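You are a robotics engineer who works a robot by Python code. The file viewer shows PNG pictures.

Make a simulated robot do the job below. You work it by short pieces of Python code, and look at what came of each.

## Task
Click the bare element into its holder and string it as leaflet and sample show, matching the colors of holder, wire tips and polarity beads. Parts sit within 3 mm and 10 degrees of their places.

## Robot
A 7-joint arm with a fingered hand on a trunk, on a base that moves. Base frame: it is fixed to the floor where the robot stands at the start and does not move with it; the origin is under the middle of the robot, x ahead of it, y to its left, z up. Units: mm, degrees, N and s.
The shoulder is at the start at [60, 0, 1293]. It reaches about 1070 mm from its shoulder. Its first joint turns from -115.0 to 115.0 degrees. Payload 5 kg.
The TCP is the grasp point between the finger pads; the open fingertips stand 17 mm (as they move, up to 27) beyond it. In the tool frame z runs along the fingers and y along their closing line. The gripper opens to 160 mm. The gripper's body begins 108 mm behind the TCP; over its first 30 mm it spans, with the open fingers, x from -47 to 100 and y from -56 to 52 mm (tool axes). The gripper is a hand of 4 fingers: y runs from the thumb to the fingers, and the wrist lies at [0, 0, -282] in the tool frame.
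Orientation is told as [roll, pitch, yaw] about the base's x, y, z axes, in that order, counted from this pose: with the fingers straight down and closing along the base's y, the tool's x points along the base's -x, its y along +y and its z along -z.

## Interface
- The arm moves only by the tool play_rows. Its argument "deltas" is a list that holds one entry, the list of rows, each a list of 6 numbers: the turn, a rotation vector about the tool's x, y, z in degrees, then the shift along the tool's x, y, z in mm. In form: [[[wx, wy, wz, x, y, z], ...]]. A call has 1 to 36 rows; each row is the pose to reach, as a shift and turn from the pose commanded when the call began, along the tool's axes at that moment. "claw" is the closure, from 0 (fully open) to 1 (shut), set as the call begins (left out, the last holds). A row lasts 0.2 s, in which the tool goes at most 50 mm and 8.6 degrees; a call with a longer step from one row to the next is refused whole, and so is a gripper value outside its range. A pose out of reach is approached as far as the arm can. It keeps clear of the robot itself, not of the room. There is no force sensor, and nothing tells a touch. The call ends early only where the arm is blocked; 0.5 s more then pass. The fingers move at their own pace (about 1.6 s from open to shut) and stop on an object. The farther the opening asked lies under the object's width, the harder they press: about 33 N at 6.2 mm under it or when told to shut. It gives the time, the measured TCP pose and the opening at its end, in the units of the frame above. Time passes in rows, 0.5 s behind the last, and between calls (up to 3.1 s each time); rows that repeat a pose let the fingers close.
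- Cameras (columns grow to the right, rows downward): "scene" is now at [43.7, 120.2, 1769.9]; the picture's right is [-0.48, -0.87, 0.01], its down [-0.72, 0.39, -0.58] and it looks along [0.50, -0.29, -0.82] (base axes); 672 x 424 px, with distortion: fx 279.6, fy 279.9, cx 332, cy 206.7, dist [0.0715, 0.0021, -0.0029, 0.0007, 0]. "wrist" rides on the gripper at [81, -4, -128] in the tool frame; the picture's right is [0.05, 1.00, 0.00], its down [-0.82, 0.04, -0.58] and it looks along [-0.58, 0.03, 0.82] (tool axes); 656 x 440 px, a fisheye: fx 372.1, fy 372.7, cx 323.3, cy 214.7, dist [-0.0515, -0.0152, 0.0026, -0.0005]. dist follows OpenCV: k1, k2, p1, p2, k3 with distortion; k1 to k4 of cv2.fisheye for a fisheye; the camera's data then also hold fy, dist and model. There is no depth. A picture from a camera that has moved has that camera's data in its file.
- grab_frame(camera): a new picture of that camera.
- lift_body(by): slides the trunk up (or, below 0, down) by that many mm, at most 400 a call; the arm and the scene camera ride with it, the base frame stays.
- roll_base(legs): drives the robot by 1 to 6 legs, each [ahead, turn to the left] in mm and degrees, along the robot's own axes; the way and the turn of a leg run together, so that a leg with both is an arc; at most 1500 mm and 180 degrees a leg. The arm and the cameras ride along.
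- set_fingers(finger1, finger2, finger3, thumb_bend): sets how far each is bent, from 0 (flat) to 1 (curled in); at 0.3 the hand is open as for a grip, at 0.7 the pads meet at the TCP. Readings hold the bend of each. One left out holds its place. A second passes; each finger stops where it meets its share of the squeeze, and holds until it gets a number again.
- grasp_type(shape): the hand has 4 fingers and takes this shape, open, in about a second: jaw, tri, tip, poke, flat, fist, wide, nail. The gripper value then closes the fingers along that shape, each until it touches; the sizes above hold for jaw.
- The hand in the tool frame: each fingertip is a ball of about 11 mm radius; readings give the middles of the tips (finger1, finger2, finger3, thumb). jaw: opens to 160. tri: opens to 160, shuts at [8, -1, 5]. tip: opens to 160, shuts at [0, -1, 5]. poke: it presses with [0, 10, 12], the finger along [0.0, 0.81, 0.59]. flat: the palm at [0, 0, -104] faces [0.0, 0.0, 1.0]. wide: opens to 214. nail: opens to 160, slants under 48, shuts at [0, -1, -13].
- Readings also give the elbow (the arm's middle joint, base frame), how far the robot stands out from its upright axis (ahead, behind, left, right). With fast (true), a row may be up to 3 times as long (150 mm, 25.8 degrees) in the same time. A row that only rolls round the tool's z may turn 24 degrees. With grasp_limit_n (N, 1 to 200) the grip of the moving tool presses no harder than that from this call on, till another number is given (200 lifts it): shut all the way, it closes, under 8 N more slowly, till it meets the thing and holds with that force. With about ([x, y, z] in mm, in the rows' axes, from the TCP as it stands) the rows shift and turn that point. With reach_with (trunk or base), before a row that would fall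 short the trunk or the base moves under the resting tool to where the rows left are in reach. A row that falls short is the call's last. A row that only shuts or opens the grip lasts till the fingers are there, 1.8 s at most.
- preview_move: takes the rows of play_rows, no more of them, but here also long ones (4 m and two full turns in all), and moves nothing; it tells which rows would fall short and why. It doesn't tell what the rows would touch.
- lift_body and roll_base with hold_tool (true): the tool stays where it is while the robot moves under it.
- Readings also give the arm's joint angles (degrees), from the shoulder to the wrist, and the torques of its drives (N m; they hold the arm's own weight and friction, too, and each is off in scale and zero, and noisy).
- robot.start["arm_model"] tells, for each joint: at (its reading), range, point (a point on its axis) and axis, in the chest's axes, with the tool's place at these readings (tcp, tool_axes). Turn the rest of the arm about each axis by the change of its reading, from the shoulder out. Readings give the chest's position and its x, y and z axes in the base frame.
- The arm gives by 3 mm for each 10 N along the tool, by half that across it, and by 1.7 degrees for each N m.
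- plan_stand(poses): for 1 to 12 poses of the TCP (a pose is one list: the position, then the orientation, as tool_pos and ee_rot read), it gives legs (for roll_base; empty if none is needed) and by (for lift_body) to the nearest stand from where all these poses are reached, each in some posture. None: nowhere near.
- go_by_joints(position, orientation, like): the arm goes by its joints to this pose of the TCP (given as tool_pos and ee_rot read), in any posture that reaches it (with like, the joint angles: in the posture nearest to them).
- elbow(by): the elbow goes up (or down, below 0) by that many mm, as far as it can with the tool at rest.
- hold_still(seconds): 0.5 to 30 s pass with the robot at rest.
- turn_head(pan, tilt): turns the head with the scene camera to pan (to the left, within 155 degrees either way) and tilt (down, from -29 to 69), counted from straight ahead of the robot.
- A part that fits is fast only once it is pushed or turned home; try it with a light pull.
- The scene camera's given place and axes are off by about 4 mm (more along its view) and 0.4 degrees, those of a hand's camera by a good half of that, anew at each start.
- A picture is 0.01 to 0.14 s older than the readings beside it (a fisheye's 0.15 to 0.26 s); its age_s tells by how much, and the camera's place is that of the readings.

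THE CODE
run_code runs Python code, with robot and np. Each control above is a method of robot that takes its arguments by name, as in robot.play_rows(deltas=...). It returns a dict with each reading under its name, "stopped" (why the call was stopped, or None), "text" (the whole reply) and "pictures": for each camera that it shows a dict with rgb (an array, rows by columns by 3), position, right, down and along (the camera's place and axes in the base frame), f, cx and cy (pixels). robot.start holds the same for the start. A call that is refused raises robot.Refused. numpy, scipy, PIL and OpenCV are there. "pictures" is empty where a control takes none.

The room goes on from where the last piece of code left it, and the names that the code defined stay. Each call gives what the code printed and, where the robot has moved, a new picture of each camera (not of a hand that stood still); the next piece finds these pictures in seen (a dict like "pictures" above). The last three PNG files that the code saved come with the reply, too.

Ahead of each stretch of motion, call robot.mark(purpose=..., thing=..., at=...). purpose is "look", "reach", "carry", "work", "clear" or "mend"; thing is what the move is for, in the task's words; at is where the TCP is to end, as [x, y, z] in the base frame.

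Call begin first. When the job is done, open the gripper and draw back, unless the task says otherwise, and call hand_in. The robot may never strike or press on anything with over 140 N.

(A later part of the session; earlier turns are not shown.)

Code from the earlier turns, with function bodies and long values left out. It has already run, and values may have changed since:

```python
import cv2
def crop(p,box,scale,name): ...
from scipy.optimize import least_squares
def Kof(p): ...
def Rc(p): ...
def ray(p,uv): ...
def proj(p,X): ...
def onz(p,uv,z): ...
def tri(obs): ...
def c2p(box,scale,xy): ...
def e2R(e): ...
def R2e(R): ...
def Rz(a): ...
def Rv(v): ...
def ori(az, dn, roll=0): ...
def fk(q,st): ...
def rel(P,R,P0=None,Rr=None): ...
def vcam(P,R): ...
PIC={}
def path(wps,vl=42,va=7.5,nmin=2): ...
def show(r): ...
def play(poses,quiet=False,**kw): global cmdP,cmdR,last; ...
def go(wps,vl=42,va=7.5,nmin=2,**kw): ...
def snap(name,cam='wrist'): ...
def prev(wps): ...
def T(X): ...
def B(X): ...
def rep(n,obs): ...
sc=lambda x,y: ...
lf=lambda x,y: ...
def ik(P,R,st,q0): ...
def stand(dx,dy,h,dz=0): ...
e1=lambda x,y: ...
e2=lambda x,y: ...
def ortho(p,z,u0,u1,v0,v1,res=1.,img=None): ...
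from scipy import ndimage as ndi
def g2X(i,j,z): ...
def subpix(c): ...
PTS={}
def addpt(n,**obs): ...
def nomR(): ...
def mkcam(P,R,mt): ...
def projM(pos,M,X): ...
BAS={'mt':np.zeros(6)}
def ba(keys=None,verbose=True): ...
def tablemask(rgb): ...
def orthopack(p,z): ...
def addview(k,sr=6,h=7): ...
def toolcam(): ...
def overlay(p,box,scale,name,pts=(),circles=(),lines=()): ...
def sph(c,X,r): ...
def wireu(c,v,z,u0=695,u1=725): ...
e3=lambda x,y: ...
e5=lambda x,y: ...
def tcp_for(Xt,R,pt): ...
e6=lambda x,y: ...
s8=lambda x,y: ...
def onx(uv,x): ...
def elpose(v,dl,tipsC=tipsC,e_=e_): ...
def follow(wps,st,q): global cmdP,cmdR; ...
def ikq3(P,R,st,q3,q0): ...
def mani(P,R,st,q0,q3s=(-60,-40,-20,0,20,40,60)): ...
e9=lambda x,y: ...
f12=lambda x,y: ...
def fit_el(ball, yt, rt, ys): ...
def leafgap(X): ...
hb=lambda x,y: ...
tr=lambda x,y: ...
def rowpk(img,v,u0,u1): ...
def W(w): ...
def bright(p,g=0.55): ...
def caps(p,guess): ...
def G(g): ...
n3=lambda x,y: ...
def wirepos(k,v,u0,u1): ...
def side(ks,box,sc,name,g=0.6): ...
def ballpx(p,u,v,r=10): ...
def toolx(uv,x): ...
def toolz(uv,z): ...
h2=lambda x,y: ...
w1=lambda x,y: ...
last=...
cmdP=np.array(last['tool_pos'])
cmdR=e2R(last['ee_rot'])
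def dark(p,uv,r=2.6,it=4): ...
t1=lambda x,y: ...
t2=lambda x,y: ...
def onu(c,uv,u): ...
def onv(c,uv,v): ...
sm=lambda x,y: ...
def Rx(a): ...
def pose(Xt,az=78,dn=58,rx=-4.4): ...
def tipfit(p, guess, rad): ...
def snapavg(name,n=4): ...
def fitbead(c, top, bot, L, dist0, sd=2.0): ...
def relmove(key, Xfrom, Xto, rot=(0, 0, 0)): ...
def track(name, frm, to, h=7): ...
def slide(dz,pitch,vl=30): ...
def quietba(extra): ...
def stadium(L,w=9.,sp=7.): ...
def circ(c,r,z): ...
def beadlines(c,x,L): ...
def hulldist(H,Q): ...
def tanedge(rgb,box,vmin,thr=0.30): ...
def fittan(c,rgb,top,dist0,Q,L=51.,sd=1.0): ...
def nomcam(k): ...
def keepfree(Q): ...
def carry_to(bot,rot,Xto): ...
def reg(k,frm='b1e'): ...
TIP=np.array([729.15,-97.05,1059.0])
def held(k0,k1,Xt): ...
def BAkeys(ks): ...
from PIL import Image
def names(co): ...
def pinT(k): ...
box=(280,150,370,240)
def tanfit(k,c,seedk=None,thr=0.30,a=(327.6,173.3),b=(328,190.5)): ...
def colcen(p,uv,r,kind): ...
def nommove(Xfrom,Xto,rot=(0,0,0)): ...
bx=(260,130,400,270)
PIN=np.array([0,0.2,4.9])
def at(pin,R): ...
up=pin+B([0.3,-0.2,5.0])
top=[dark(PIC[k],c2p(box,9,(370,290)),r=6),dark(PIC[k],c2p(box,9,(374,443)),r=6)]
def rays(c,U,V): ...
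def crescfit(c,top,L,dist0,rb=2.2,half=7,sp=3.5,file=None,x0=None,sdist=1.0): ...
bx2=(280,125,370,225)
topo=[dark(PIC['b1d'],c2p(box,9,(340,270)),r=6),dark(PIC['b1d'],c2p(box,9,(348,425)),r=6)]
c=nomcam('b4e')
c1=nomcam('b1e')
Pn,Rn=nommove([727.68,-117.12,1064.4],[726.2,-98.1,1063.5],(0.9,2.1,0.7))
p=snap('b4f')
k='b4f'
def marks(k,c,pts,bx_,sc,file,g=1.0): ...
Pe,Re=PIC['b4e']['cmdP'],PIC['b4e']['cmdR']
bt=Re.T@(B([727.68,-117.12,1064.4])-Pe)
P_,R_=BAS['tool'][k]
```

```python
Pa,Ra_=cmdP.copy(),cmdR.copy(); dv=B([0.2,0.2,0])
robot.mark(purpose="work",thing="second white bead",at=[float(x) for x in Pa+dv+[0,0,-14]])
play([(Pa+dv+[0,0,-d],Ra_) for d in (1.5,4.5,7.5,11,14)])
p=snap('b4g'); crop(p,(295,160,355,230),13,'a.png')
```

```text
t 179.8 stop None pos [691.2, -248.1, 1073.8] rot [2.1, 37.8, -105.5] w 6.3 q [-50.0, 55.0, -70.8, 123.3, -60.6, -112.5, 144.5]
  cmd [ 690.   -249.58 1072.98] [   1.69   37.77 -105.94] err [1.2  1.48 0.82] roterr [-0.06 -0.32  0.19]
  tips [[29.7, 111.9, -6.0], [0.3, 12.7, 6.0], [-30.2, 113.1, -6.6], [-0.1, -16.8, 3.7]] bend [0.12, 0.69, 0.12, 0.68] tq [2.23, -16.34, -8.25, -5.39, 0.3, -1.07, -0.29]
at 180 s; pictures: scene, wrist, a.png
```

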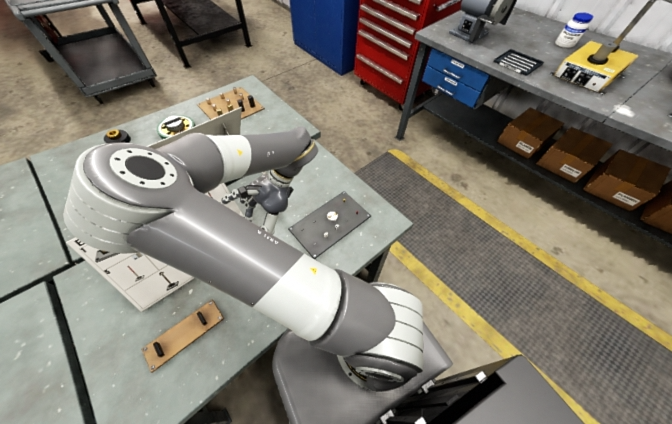

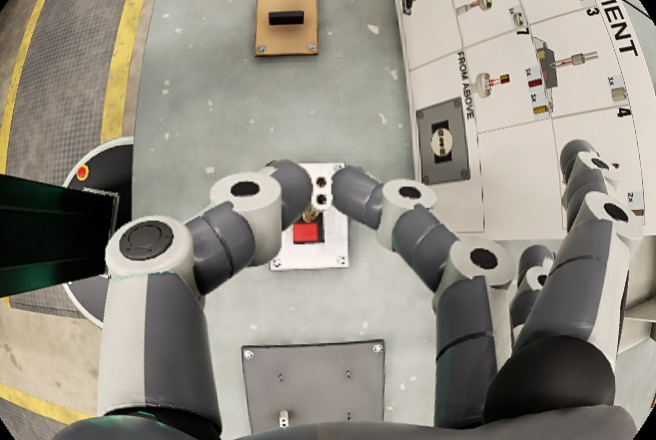

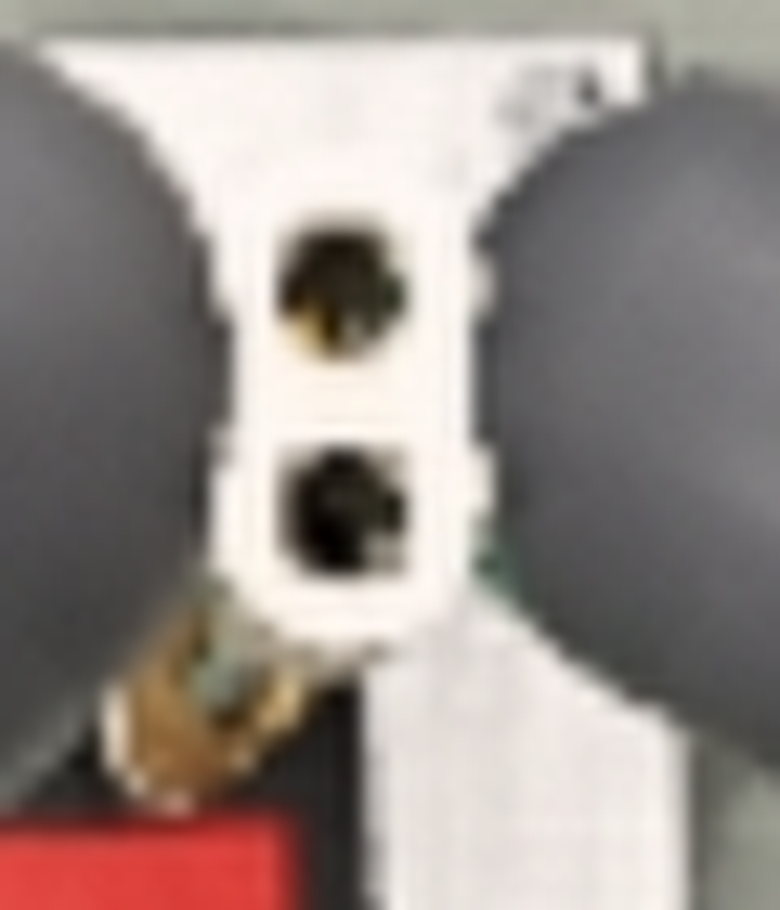

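```python
Pa,Ra_=cmdP.copy(),cmdR.copy()
robot.mark(purpose="work",thing="second white bead",at=[float(x) for x in Pa+[0,0,-80]])
play([(Pa+[0,0,-d],Ra_) for d in (6,17,32,50,66,76,80)])
p=snap('b4h'); crop(p,(250,100,410,260),5,'a.png')
```

```text
t 181.4 stop None pos [692.2, -249.1, 993.8] rot [2.1, 37.8, -105.5] w 6.3 q [-45.5, 63.5, -62.6, 122.2, -53.6, -109.7, 137.4]
  cmd [ 690.   -249.58  992.98] [   1.69   37.77 -105.94] err [2.2  0.48 0.82] roterr [-0.06 -0.32  0.19]
  tips [[29.7, 111.9, -6.0], [0.3, 12.7, 6.0], [-30.2, 113.1, -6.6], [-0.1, -16.8, 3.7]] bend [0.12, 0.69, 0.12, 0.68] tq [1.81, -19.84, -8.23, -2.93, 0.17, -1.15, -0.13]
at 181 s; pictures: scene, wrist, a.png
```

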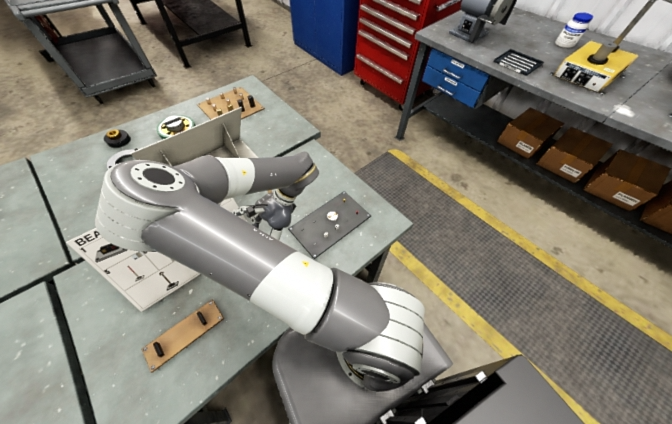

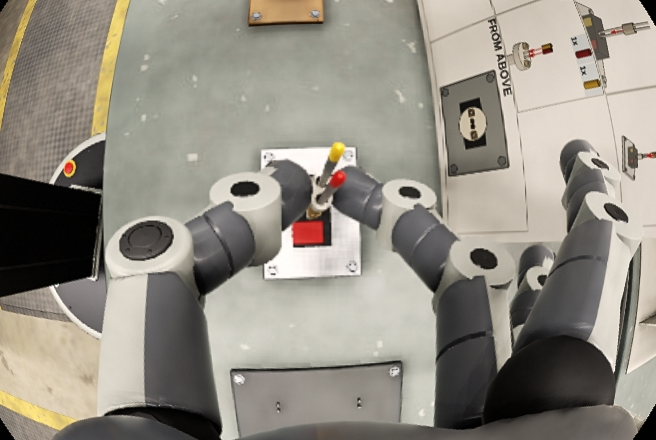

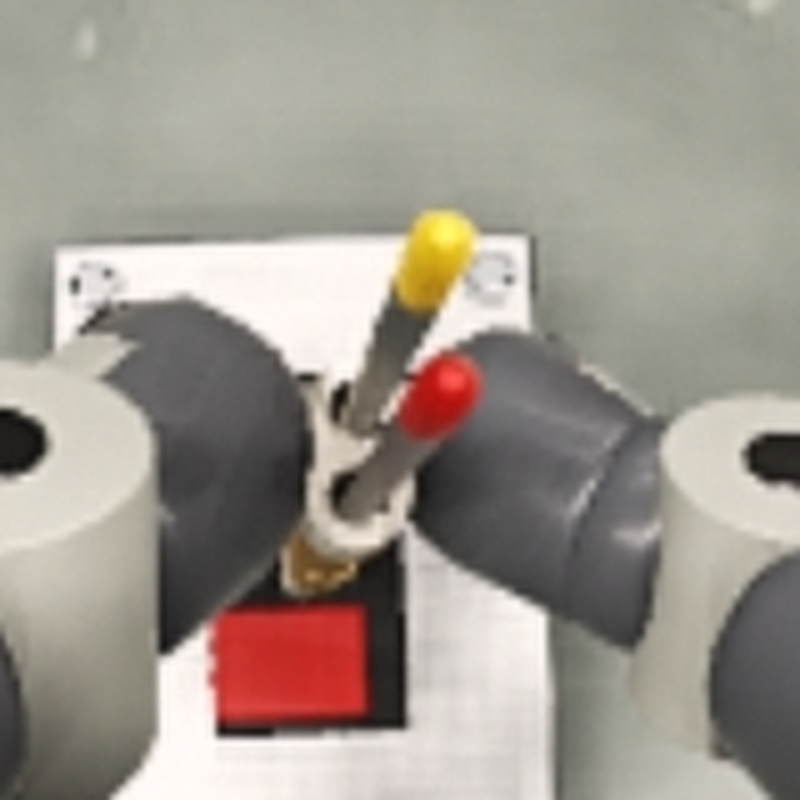

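```python
print(T(up))
Pa,Ra_=cmdP.copy(),cmdR.copy(); Pw=Pa+B([0,-52,4])
robot.mark(purpose="clear",thing="second white bead",at=[float(x) for x in Pw])
play([(Pa,Ra_),(Pa+B([0,-1,0]),Ra_),(Pa+B([0,-9,0.5]),Ra_),(Pa+B([0,-27,2]),Ra_),(Pw,Ra_)],claw=W(22),quiet=True)
p=snap('b4i'); crop(p,(250,0,410,200),4,'b.png')
Rw=ori(78,53)@Rx(-4.4); up2=up+B([-0.4,-55.2,0.8])
robot.mark(purpose="reach",thing="third white bead",at=[float(x) for x in at(up2,Rw)[0]])
ps=path([at(up2+B([5,38,62]),Rw),at(up2+B([0,1,22]),Rw)],vl=42)[:-1]+[at(up2+B([0,0,z_]),Rw) for z_ in (17,7,1.5,0)]
print(np.array([T(P_+R_@PIN) for P_,R_ in ps]).round(0))
play(ps)
p=snapavg('b5a'); crop(p,bx,6,'a.png')
```

```text
[ 685.03 -286.94  824.98]
[[ 724. -162.  987.]
 [ 716. -187.  974.]
 [ 707. -220.  954.]
 [ 700. -252.  931.]
 [ 694. -283.  906.]
 [ 688. -312.  880.]
 [ 686. -332.  858.]
 [ 685. -342.  843.]
 [ 685. -342.  833.]
 [ 685. -342.  827.]
 [ 685. -342.  826.]]
t 186.2 stop None pos [599.4, -478.9, 831.1] rot [4.7, 37.2, -101.9] w 21.2 q [-8.7, 88.8, -56.8, 95.4, -49.1, -115.7, 121.2]
  cmd [ 597.36 -479.76  829.67] [   4.4   37.  -102. ] err [2.04 0.86 1.43] roterr [ 0.15 -0.28 -0.08]
  tips [[29.9, 123.4, -14.9], [0.1, 21.1, 6.1], [-30.3, 123.6, -14.8], [0.1, -23.2, 4.6]] bend [0.02, 0.65, 0.02, 0.65] tq [2.72, -24.08, -8.82, -0.77, -0.15, -1.4, -0.19]
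at 186 s; pictures: scene, wrist, b.png, a.png
```

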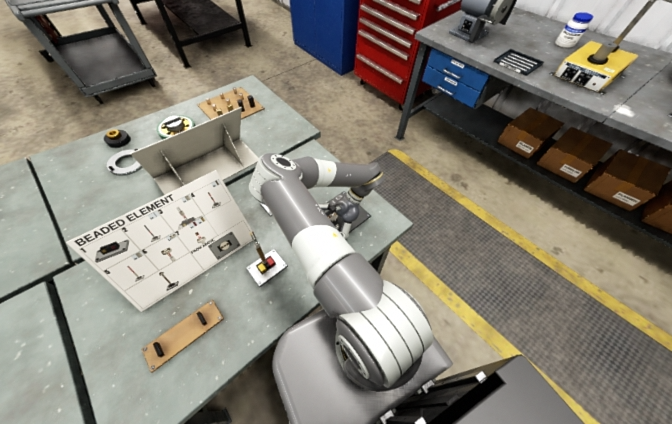

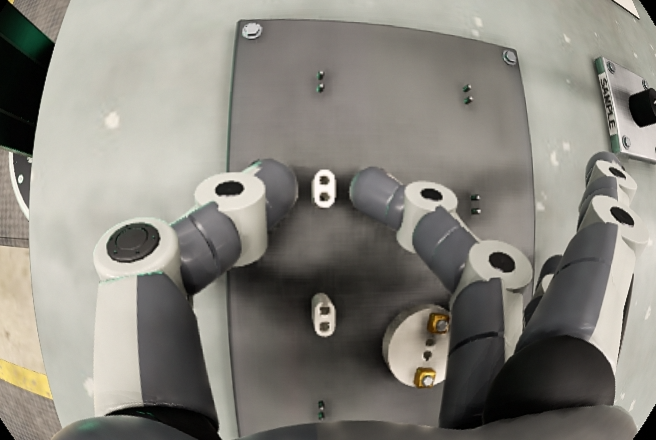

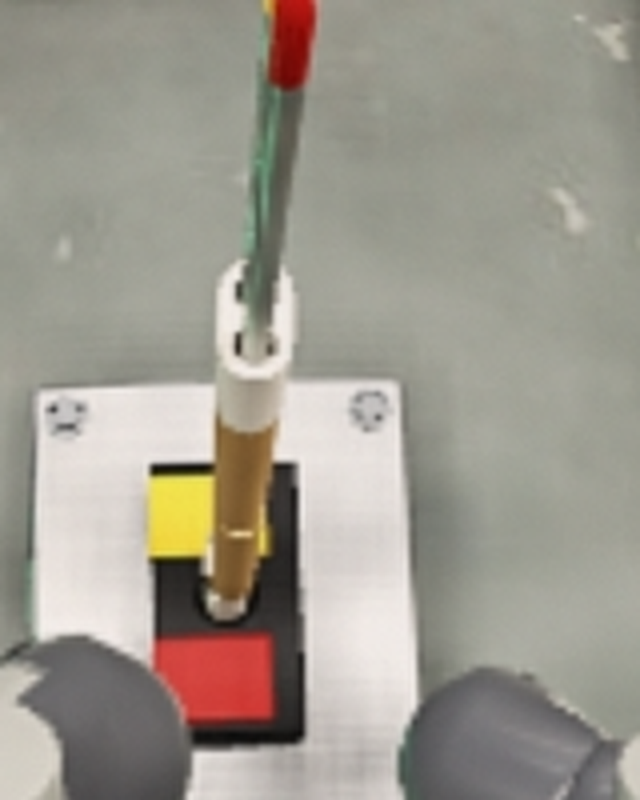

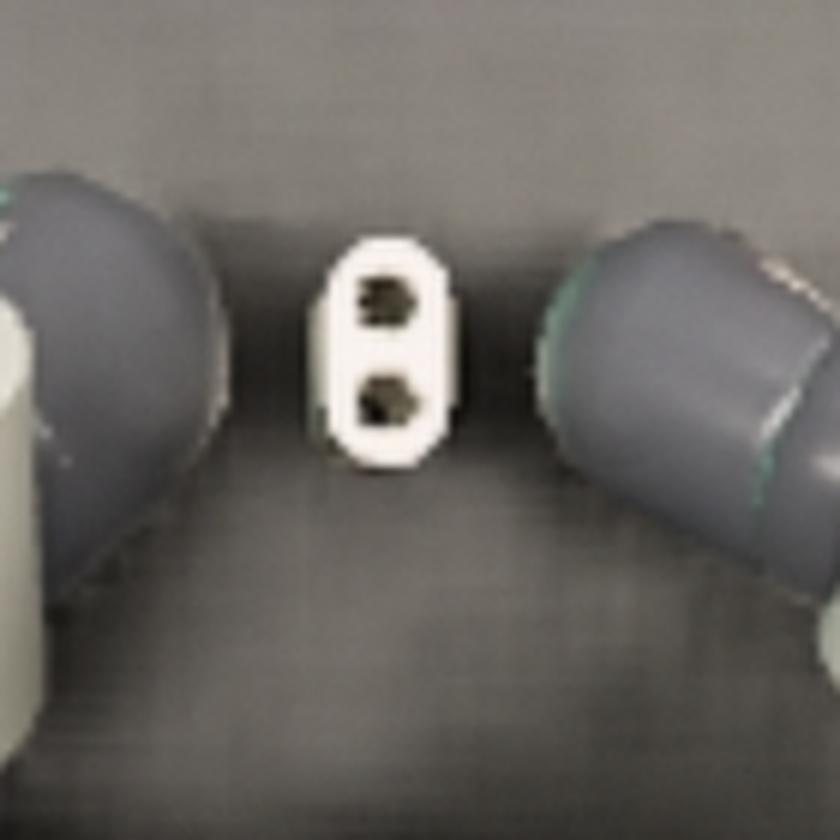

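```python
u2=up2+B([0,0.3,-0.6])
rows=[at(u2,Rw)]*5+[at(u2+[0,0,-2.3],Rw),at(u2+[0,0,-4.3],Rw)]
play(rows,claw=1.0,grasp_limit_n=2.5)
p=snap('b5c'); crop(p,box,9,'a.png')
Pa,Ra_=cmdP.copy(),cmdR.copy()
if 4<last['grip_width']<9:
    robot.mark(purpose="carry",thing="third white bead",at=[float(x) for x in B([729,-97,1085])])
    play([(Pa+[0,0,d],Ra_) for d in (6,15,30)])
    p=snap('b5d'); crop(p,box,9,'b.png')
```

```text
t 188.7 stop None pos [599.5, -480.3, 827.8] rot [4.6, 37.3, -101.9] w 6.0 q [-8.6, 89.0, -56.6, 95.0, -49.2, -115.5, 121.3]
  cmd [ 597.42 -479.46  824.77] [   4.4   37.  -102. ] err [ 2.08 -0.84  3.03] roterr [ 0.26 -0.22 -0.02]
  tips [[29.9, 112.1, -6.0], [-0.6, 12.8, 6.6], [-30.2, 115.3, -6.5], [0.6, -14.6, 3.8]] bend [0.12, 0.69, 0.1, 0.68] tq [3.15, -19.62, -8.12, -2.16, 0.12, 0.22, -0.15]
t 189.9 stop None pos [598.8, -478.8, 855.4] rot [4.6, 37.2, -101.8] w 5.6 q [-9.7, 86.0, -58.3, 97.9, -50.2, -117.4, 122.0]
  cmd [ 597.42 -479.46  854.77] [   4.4   37.  -102. ] err [1.38 0.66 0.63] roterr [ 0.16 -0.2   0.08]
  tips [[29.9, 112.1, -6.0], [-0.6, 12.8, 6.6], [-30.2, 115.3, -6.5], [0.6, -14.6, 3.8]] bend [0.12, 0.69, 0.1, 0.68] tq [3.02, -22.71, -9.02, -0.92, -0.15, -1.64, -0.08]
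at 190 s; pictures: scene, wrist, a.png, b.png
```

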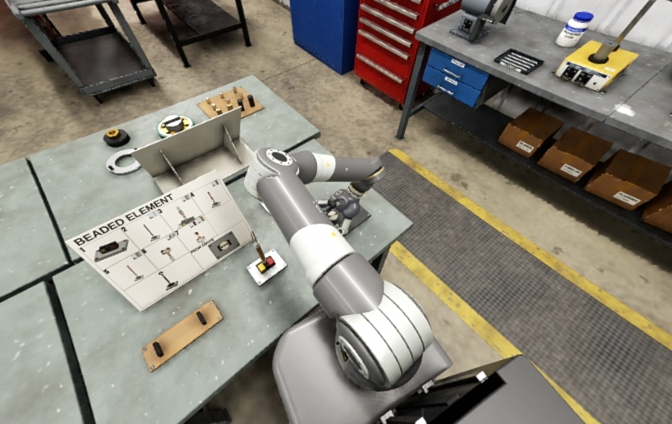

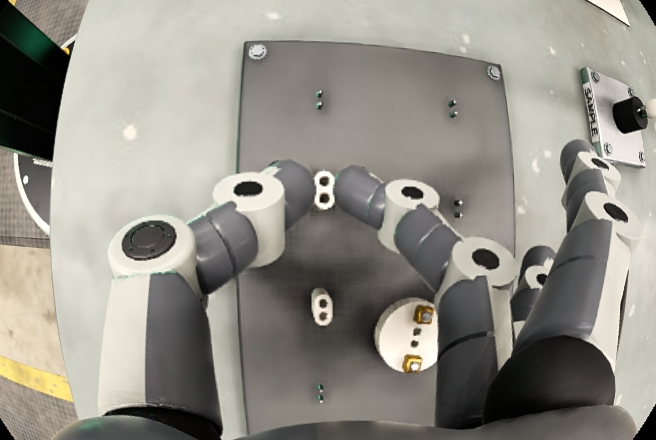

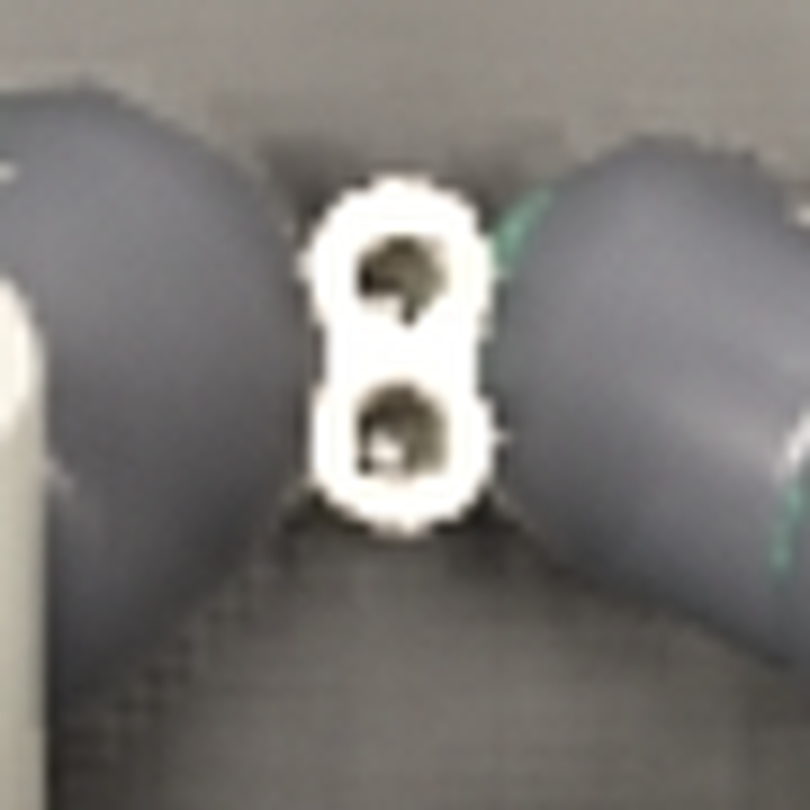

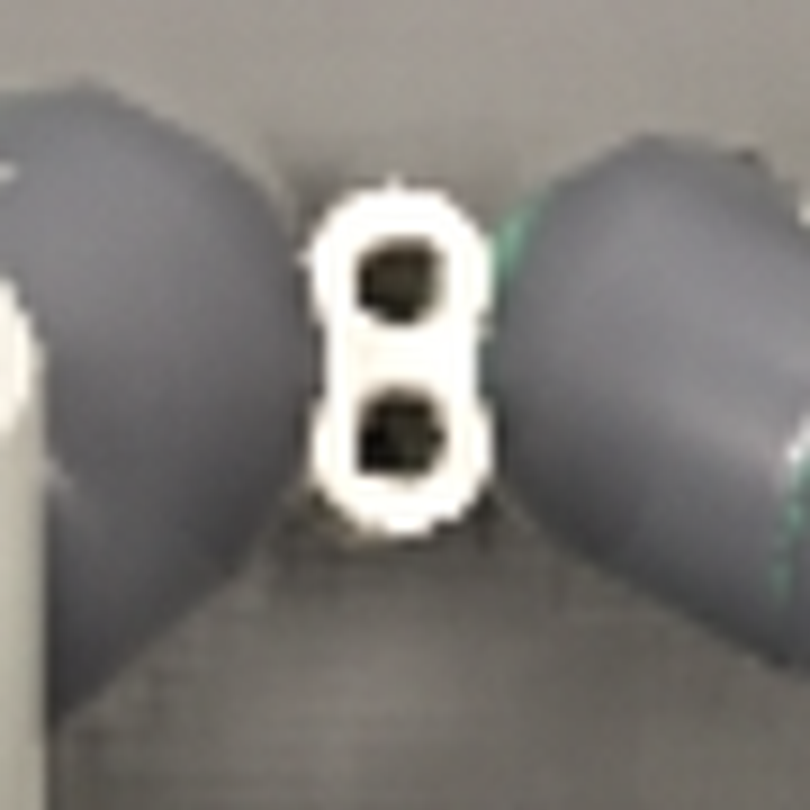

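```python
k='b5d';c=nomcam(k); top=[dark(PIC[k],c2p(box,9,(400,280)),r=6),dark(PIC[k],c2p(box,9,(402,435)),r=6)]; print(top,np.linalg.norm(top[0]-top[1]))
tp=T(c['position']+153*ray(c,np.mean(top,0))); a_,b_=[T(onz(c,t_,tp[2])) for t_ in top]; yaw=np.degrees(np.arctan2(-(a_-b_)[0],(a_-b_)[1])); print(tp,yaw)
Pc,Rc_=carry_to(tp-[0,0,20.5],(0,0.5,-2-yaw),TIP+np.array([-0.5,-20.5,7]))
robot.mark(purpose="carry",thing="third white bead",at=[float(x) for x in Pc])
go([(B([712,-200,1040]),Rc_),(Pc,Rc_)],vl=40)
k='b5e'; p=snap(k); crop(p,bx2,9,'a.png'); print(reg(k))
for c in (BAS['cam'][k],nomcam(k)):
    x,bot=crescfit(c,top,20.5,153,file='b.png',sdist=0.03)
    for nm,uv in (('y',(310,245)),('r',(313,370))): uv=colcen(PIC[k],c2p(bx2,9,uv),4,nm); print(nm,(uv+.5-bx2[:2])*9,T(onz(c,uv,1056.0)))
```

```text
[array([323.61, 180.91]), array([323.66, 197.97])] 17.05711823150118
[ 684.75 -341.67  852.08] -0.2028684131973986
t 192.6 stop None pos [684.5, -266.6, 1086.5] rot [3.8, 36.9, -103.9] w 5.6 q [-49.4, 54.8, -73.8, 123.3, -61.1, -114.6, 143.5]
  cmd [ 684.97 -268.67 1088.  ] [   3.77   36.99 -104.17] err [-0.47  2.07 -1.5 ] roterr [-0.09  0.    0.26]
  tips [[29.9, 112.1, -6.0], [-0.6, 12.8, 6.6], [-30.2, 115.3, -6.5], [0.6, -14.6, 3.8]] bend [0.12, 0.69, 0.1, 0.68] tq [3.42, -16.72, -8.09, -5.23, 0.35, -1.28, -0.17]
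mount [-0.24 -0.05  0.59 -0.16 -0.05  0.02] +- [0.66 0.44 0.59 0.07 0.05 0.05] zt 799.23 +- 0.98
b5e tool-cmd [ 0.78  1.15 -0.28]
[0.9, 0.94, None, 0.89]
top [ 727.33 -116.25 1085.08] rot [ 0.92  0.45 -2.54] bottom [ 727.18 -115.92 1064.59] par [  2.06   0.75 230.08  48.75 203.02] rms 16.5
y [349.33 237.13] [ 727.85  -94.26 1056.  ]
r [352.16 349.45] [ 727.81 -100.55 1056.  ]
top [ 726.82 -117.53 1085.37] rot [ 1.09  0.51 -2.79] bottom [ 726.65 -117.14 1064.88] par [  2.06   0.75 230.08  48.75 203.02] rms 16.5
y [349.33 237.13] [ 727.43  -95.38 1056.  ]
r [352.16 349.45] [ 727.36 -101.69 1056.  ]
at 193 s; pictures: scene, wrist, a.png, b.png
```

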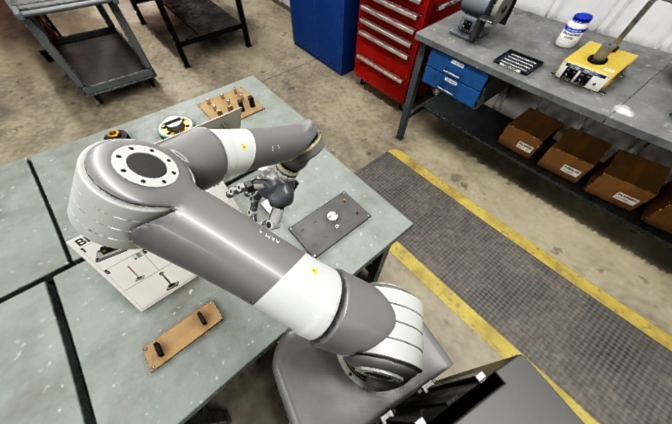

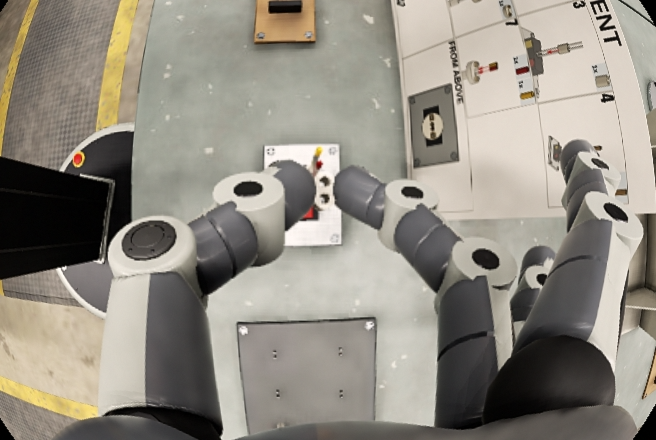

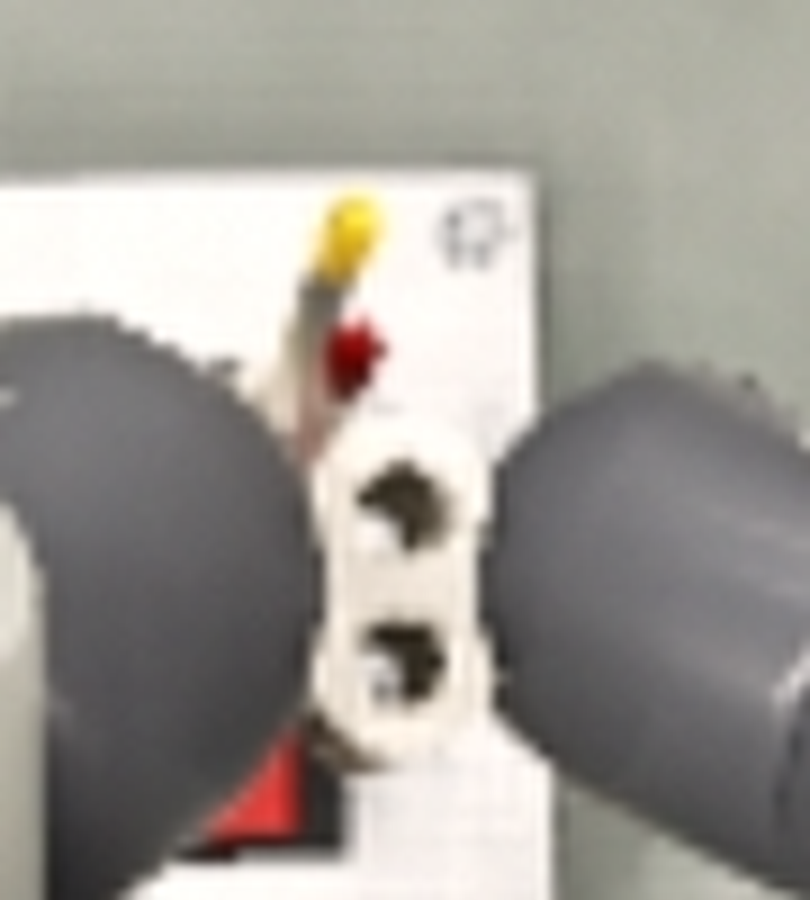

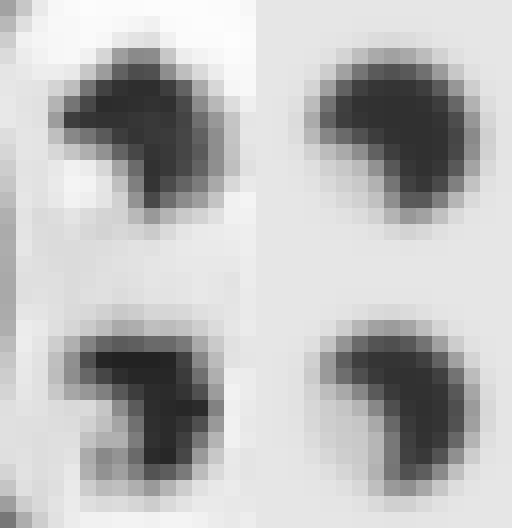

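```python
bn=np.array([726.65,-117.14,1064.88])
Pn,Rn=nommove(bn,bn+[0.3,18.7,-1.6],(-0.9,-0.4,0.6))
robot.mark(purpose="carry",thing="third white bead",at=[float(x) for x in Pn])
go([(Pn,Rn)],vl=9)
k='b5f'; p=snap(k); print(reg(k))
marks(k,BAS['cam'][k],[((728.6,-93.8,1057.5),(0,200,0)),((728.4,-100.8,1057.5),(0,0,255))],(295,160,355,230),13,'a.png',g=0.8)
Pe,Re=PIC['b5e']['cmdP'],PIC['b5e']['cmdR']; bt=Re.T@(B(bn)-Pe); P_,R_=BAS['tool'][k]; print('bottom',T(P_+R_@bt))
```

```text
t 194.2 stop None pos [690.8, -250.6, 1087.2] rot [4.3, 36.0, -103.2] w 5.6 q [-53.2, 55.1, -75.0, 124.4, -60.3, -113.4, 144.1]
  cmd [ 689.1  -250.07 1086.44] [   4.31   36.1  -103.26] err [ 1.7  -0.53  0.76] roterr [-0.1   0.03  0.06]
  tips [[29.9, 112.1, -6.0], [-0.6, 12.8, 6.6], [-30.2, 115.3, -6.5], [0.6, -14.6, 3.8]] bend [0.12, 0.69, 0.1, 0.68] tq [2.02, -16.99, -8.62, -5.6, 0.27, -1.23, -0.15]
mount [-0.23 -0.07  0.66 -0.17 -0.05  0.03] +- [0.66 0.44 0.59 0.07 0.05 0.05] zt 799.27 +- 0.98
b5f tool-cmd [ 2.05 -0.75  0.78]
[0.93, 0.94, None, None]
bottom [ 729.11  -98.8  1064.06]
at 194 s; pictures: scene, wrist, a.png
```

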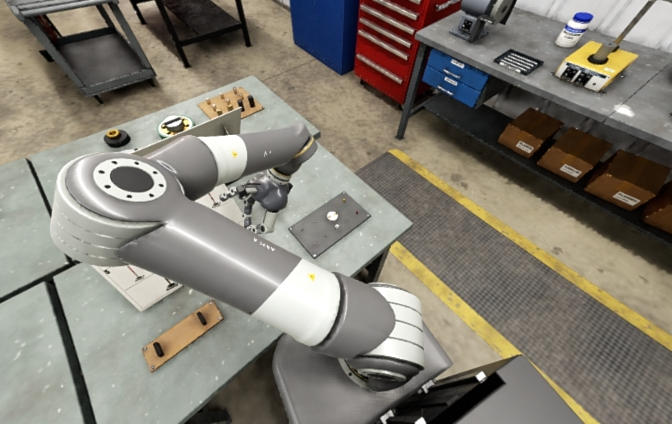

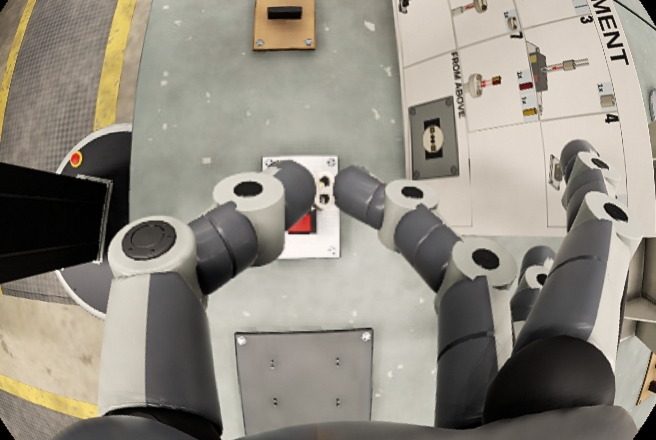

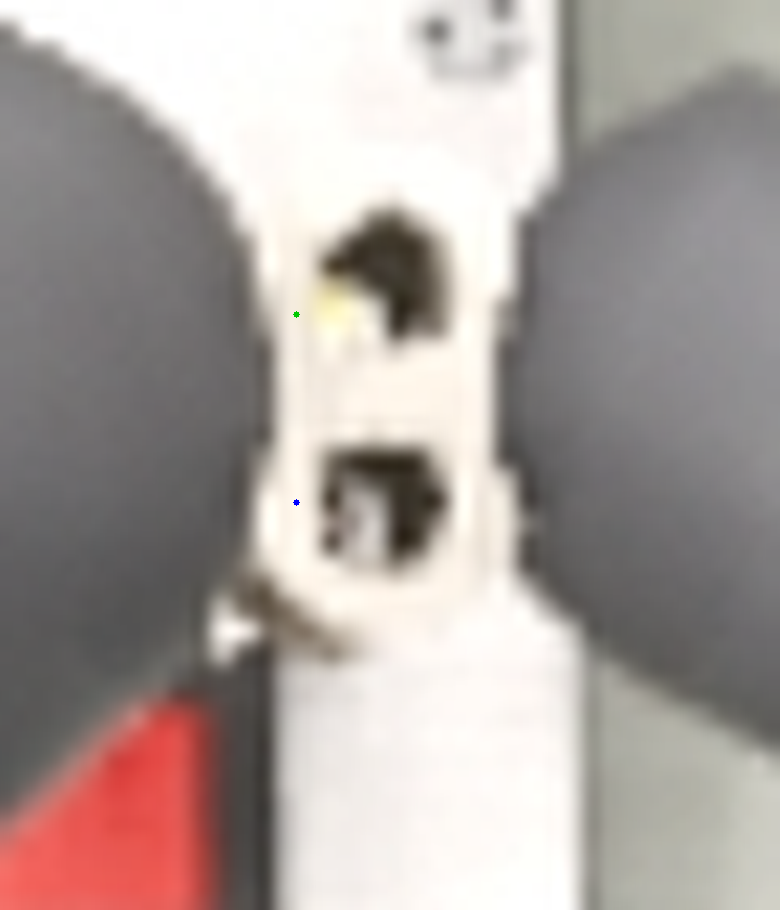

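```python
Pa,Ra_=cmdP.copy(),cmdR.copy(); dv=B([-0.45,1.1,0])
robot.mark(purpose="work",thing="third white bead",at=[float(x) for x in Pa+dv+[0,0,-14]])
play([(Pa+dv+[0,0,-d],Ra_) for d in (1,3.5,6.5,10.5,14)])
k='b5g'; p=snap(k); crop(p,(295,160,355,230),13,'a.png'); print(reg(k)); P_,R_=BAS['tool'][k]; print('bottom',T(P_+R_@bt))
```

```text
t 195.5 stop None pos [691.8, -248.0, 1073.2] rot [4.3, 36.0, -103.2] w 5.6 q [-52.4, 56.3, -73.2, 124.4, -59.3, -112.5, 142.7]
  cmd [ 688.89 -248.9  1072.44] [   4.31   36.1  -103.26] err [2.91 0.9  0.76] roterr [-0.1   0.03  0.06]
  tips [[29.9, 112.1, -6.0], [-0.6, 12.8, 6.6], [-30.2, 115.3, -6.5], [0.6, -14.6, 3.8]] bend [0.12, 0.69, 0.1, 0.68] tq [1.25, -17.06, -8.35, -4.75, 0.33, -0.95, -0.12]
mount [-0.32 -0.18  0.69 -0.17 -0.05  0.03] +- [0.66 0.44 0.59 0.07 0.05 0.05] zt 799.06 +- 0.98
b5g tool-cmd [2.62 0.11 1.44]
[0.92, 0.95, None, 0.72]
bottom [ 729.03  -96.74 1050.72]
at 196 s; pictures: scene, wrist, a.png
```

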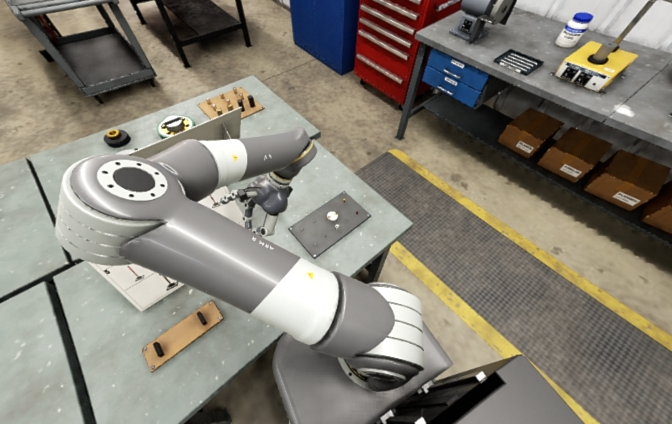

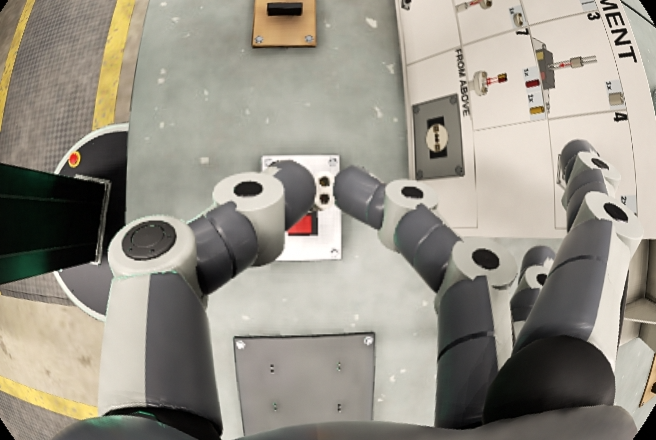

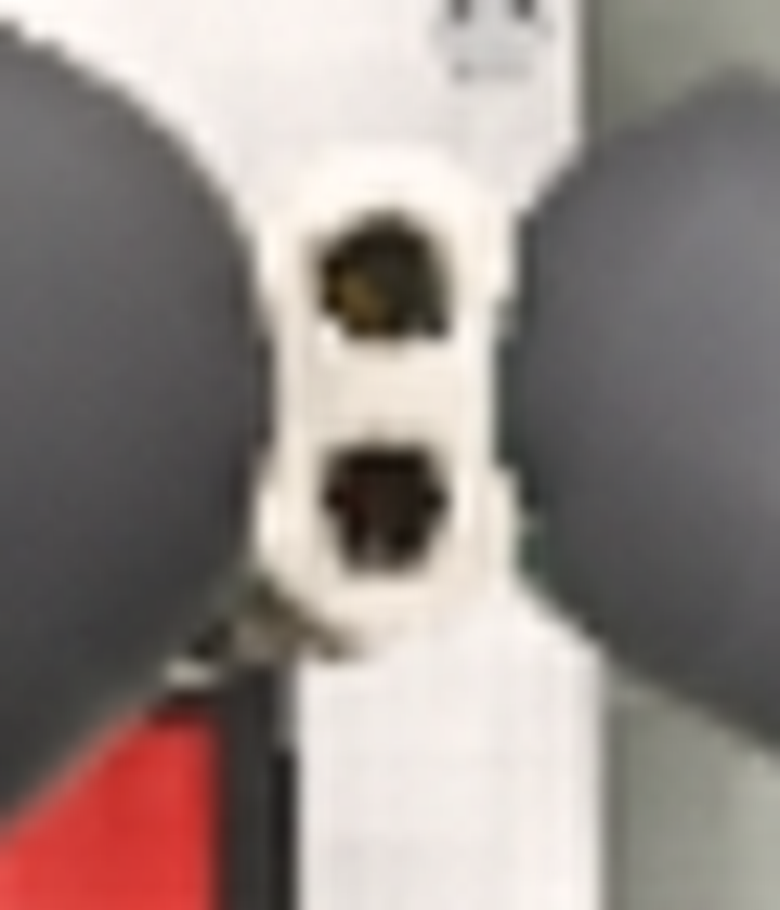

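```python
Pa,Ra_=cmdP.copy(),cmdR.copy()
robot.mark(purpose="work",thing="third white bead",at=[float(x) for x in Pa+[0,0,-60]])
play([(Pa+[0,0,-d],Ra_) for d in (6,17,32,47,56,60)])
p=snap('b5h'); crop(p,(250,100,410,260),5,'a.png')
q=dict(PIC['b3a']); crop(q,(340,150,540,330),5,'b.png')
crop(PIC['b5a'],(340,150,540,400),4,'c.png')
```

```text
t 197.2 stop None pos [690.3, -248.2, 1017.0] rot [4.6, 36.1, -102.9] w 4.9 q [-48.9, 62.2, -67.0, 124.0, -53.8, -110.8, 137.3]
  cmd [ 688.89 -248.9  1012.44] [   4.31   36.1  -103.26] err [1.41 0.7  4.56] roterr [-0.06 -0.23  0.18]
  tips [[29.9, 112.5, -5.2], [1.0, 11.2, 5.4], [-29.8, 114.1, -7.0], [0.4, -13.2, 3.9]] bend [0.12, 0.7, 0.11, 0.69] tq [2.39, -12.3, -5.44, -2.15, -0.44, -0.06, -0.03]
at 197 s; pictures: scene, wrist, a.png, b.png, c.png
```

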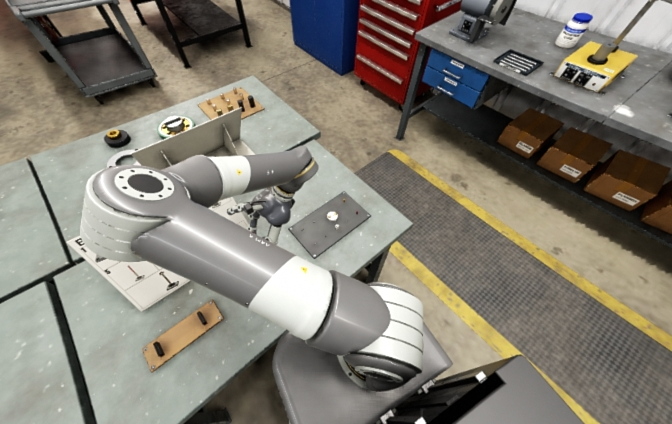

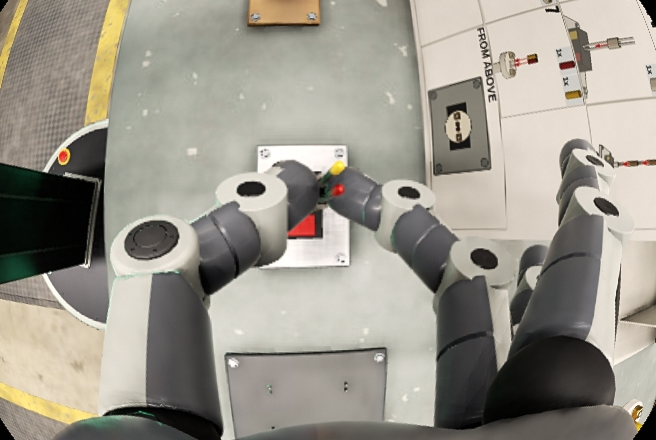

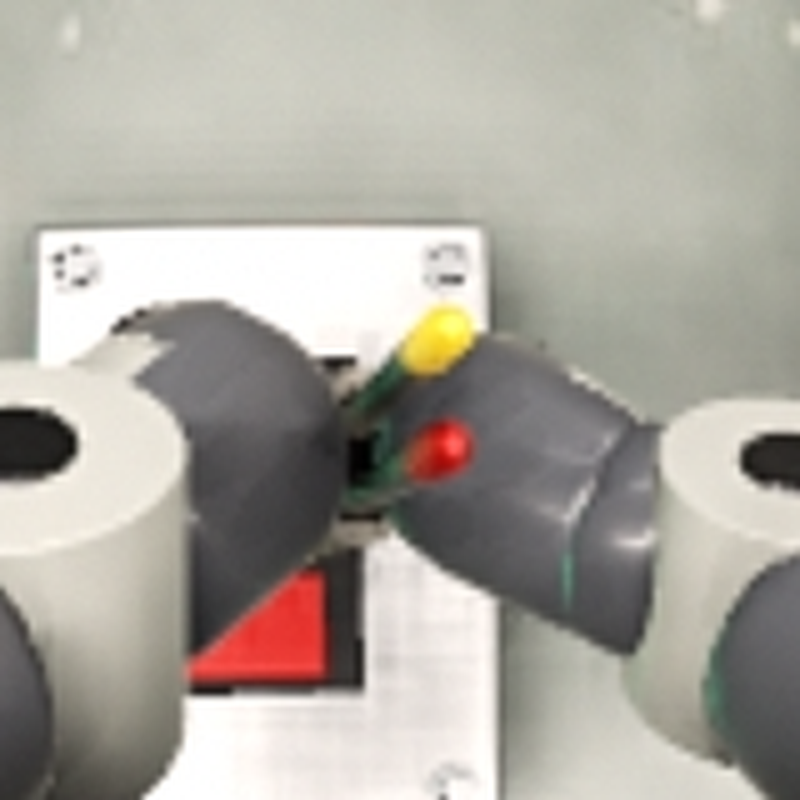

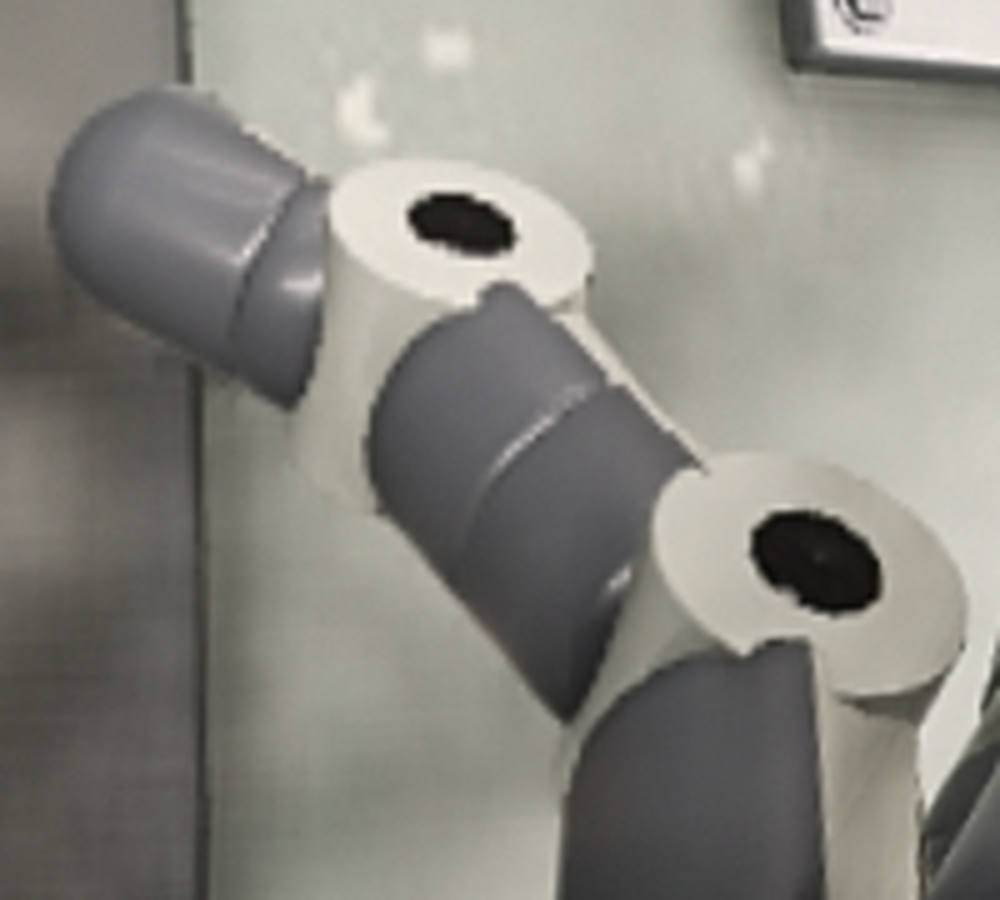

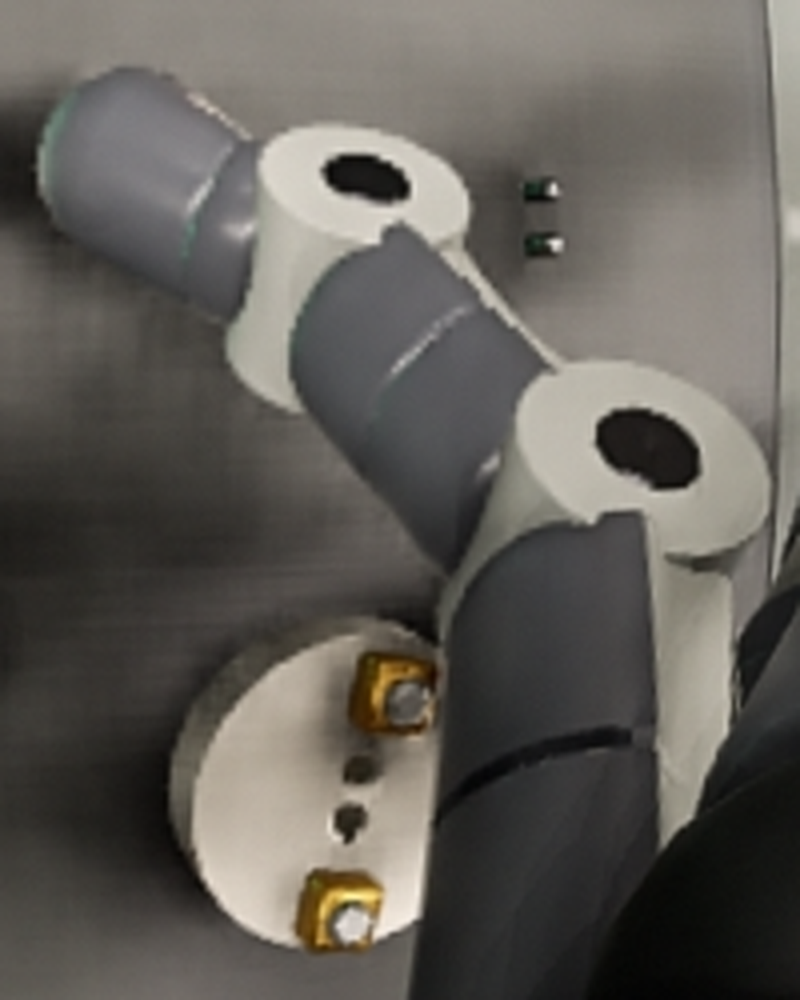

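```python
Pa,Ra_=cmdP+[0,0,4],cmdR.copy(); Pw=Pa+B([0,-52,2])
robot.mark(purpose="clear",thing="third white bead",at=[float(x) for x in Pw])
play([(Pa,Ra_),(Pa+B([0,-1,0]),Ra_),(Pa+B([0,-9,0.5]),Ra_),(Pa+B([0,-27,1]),Ra_),(Pw,Ra_)],claw=W(18))
p=snap('b5i'); crop(p,(250,0,410,200),5,'b.png'); crop(PIC['b4i'],(250,0,410,200),5,'c.png')
tcam=toolcam(); bq=(340,150,540,400)
def f(x):
    y0,z0,hl,r_=x; out=list(proj(tcam,np.array([hl,y0,z0]))-c2p(bq,4,(368,178)))
    th=np.linspace(0,2*np.pi,400)
    top_=proj(tcam,np.c_[np.full(400,hl),y0+r_*np.cos(th),z0+r_*np.sin(th)]); bot_=proj(tcam,np.c_[np.full(400,-hl),y0+r_*np.cos(th),z0+r_*np.sin(th)])
    out+=[top_[:,0].min()-c2p(bq,4,(257,0))[0],top_[:,0].max()-c2p(bq,4,(469,0))[0]]
    for q_ in ((226,345),(245,388),(290,411)): out.append(np.linalg.norm(bot_-c2p(bq,4,q_),axis=1).min())
    return np.array(out)
o=least_squares(f,[44,-10,11,10]); print(o.x,o.fun.round(1))
```

```text
t 198.7 stop None pos [679.2, -300.1, 1017.7] rot [4.3, 36.1, -103.1] w 17.8 q [-41.8, 63.8, -67.6, 120.9, -55.1, -114.4, 135.8]
  cmd [ 678.07 -299.76 1018.44] [   4.31   36.1  -103.26] err [ 1.13 -0.34 -0.74] roterr [-0.    0.    0.16]
  tips [[29.9, 123.0, -12.7], [0.1, 19.1, 6.0], [-30.2, 125.3, -14.7], [-0.1, -22.8, 4.4]] bend [0.02, 0.66, 0.01, 0.65] tq [2.25, -18.44, -8.84, -2.62, 0.15, -1.14, 0.03]
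[ 40.24 -11.8   10.67  10.34] [-0.5  0.1  0.7  0.2  0.7  0.5  0.3]
at 199 s; pictures: scene, wrist, b.png, c.png
```

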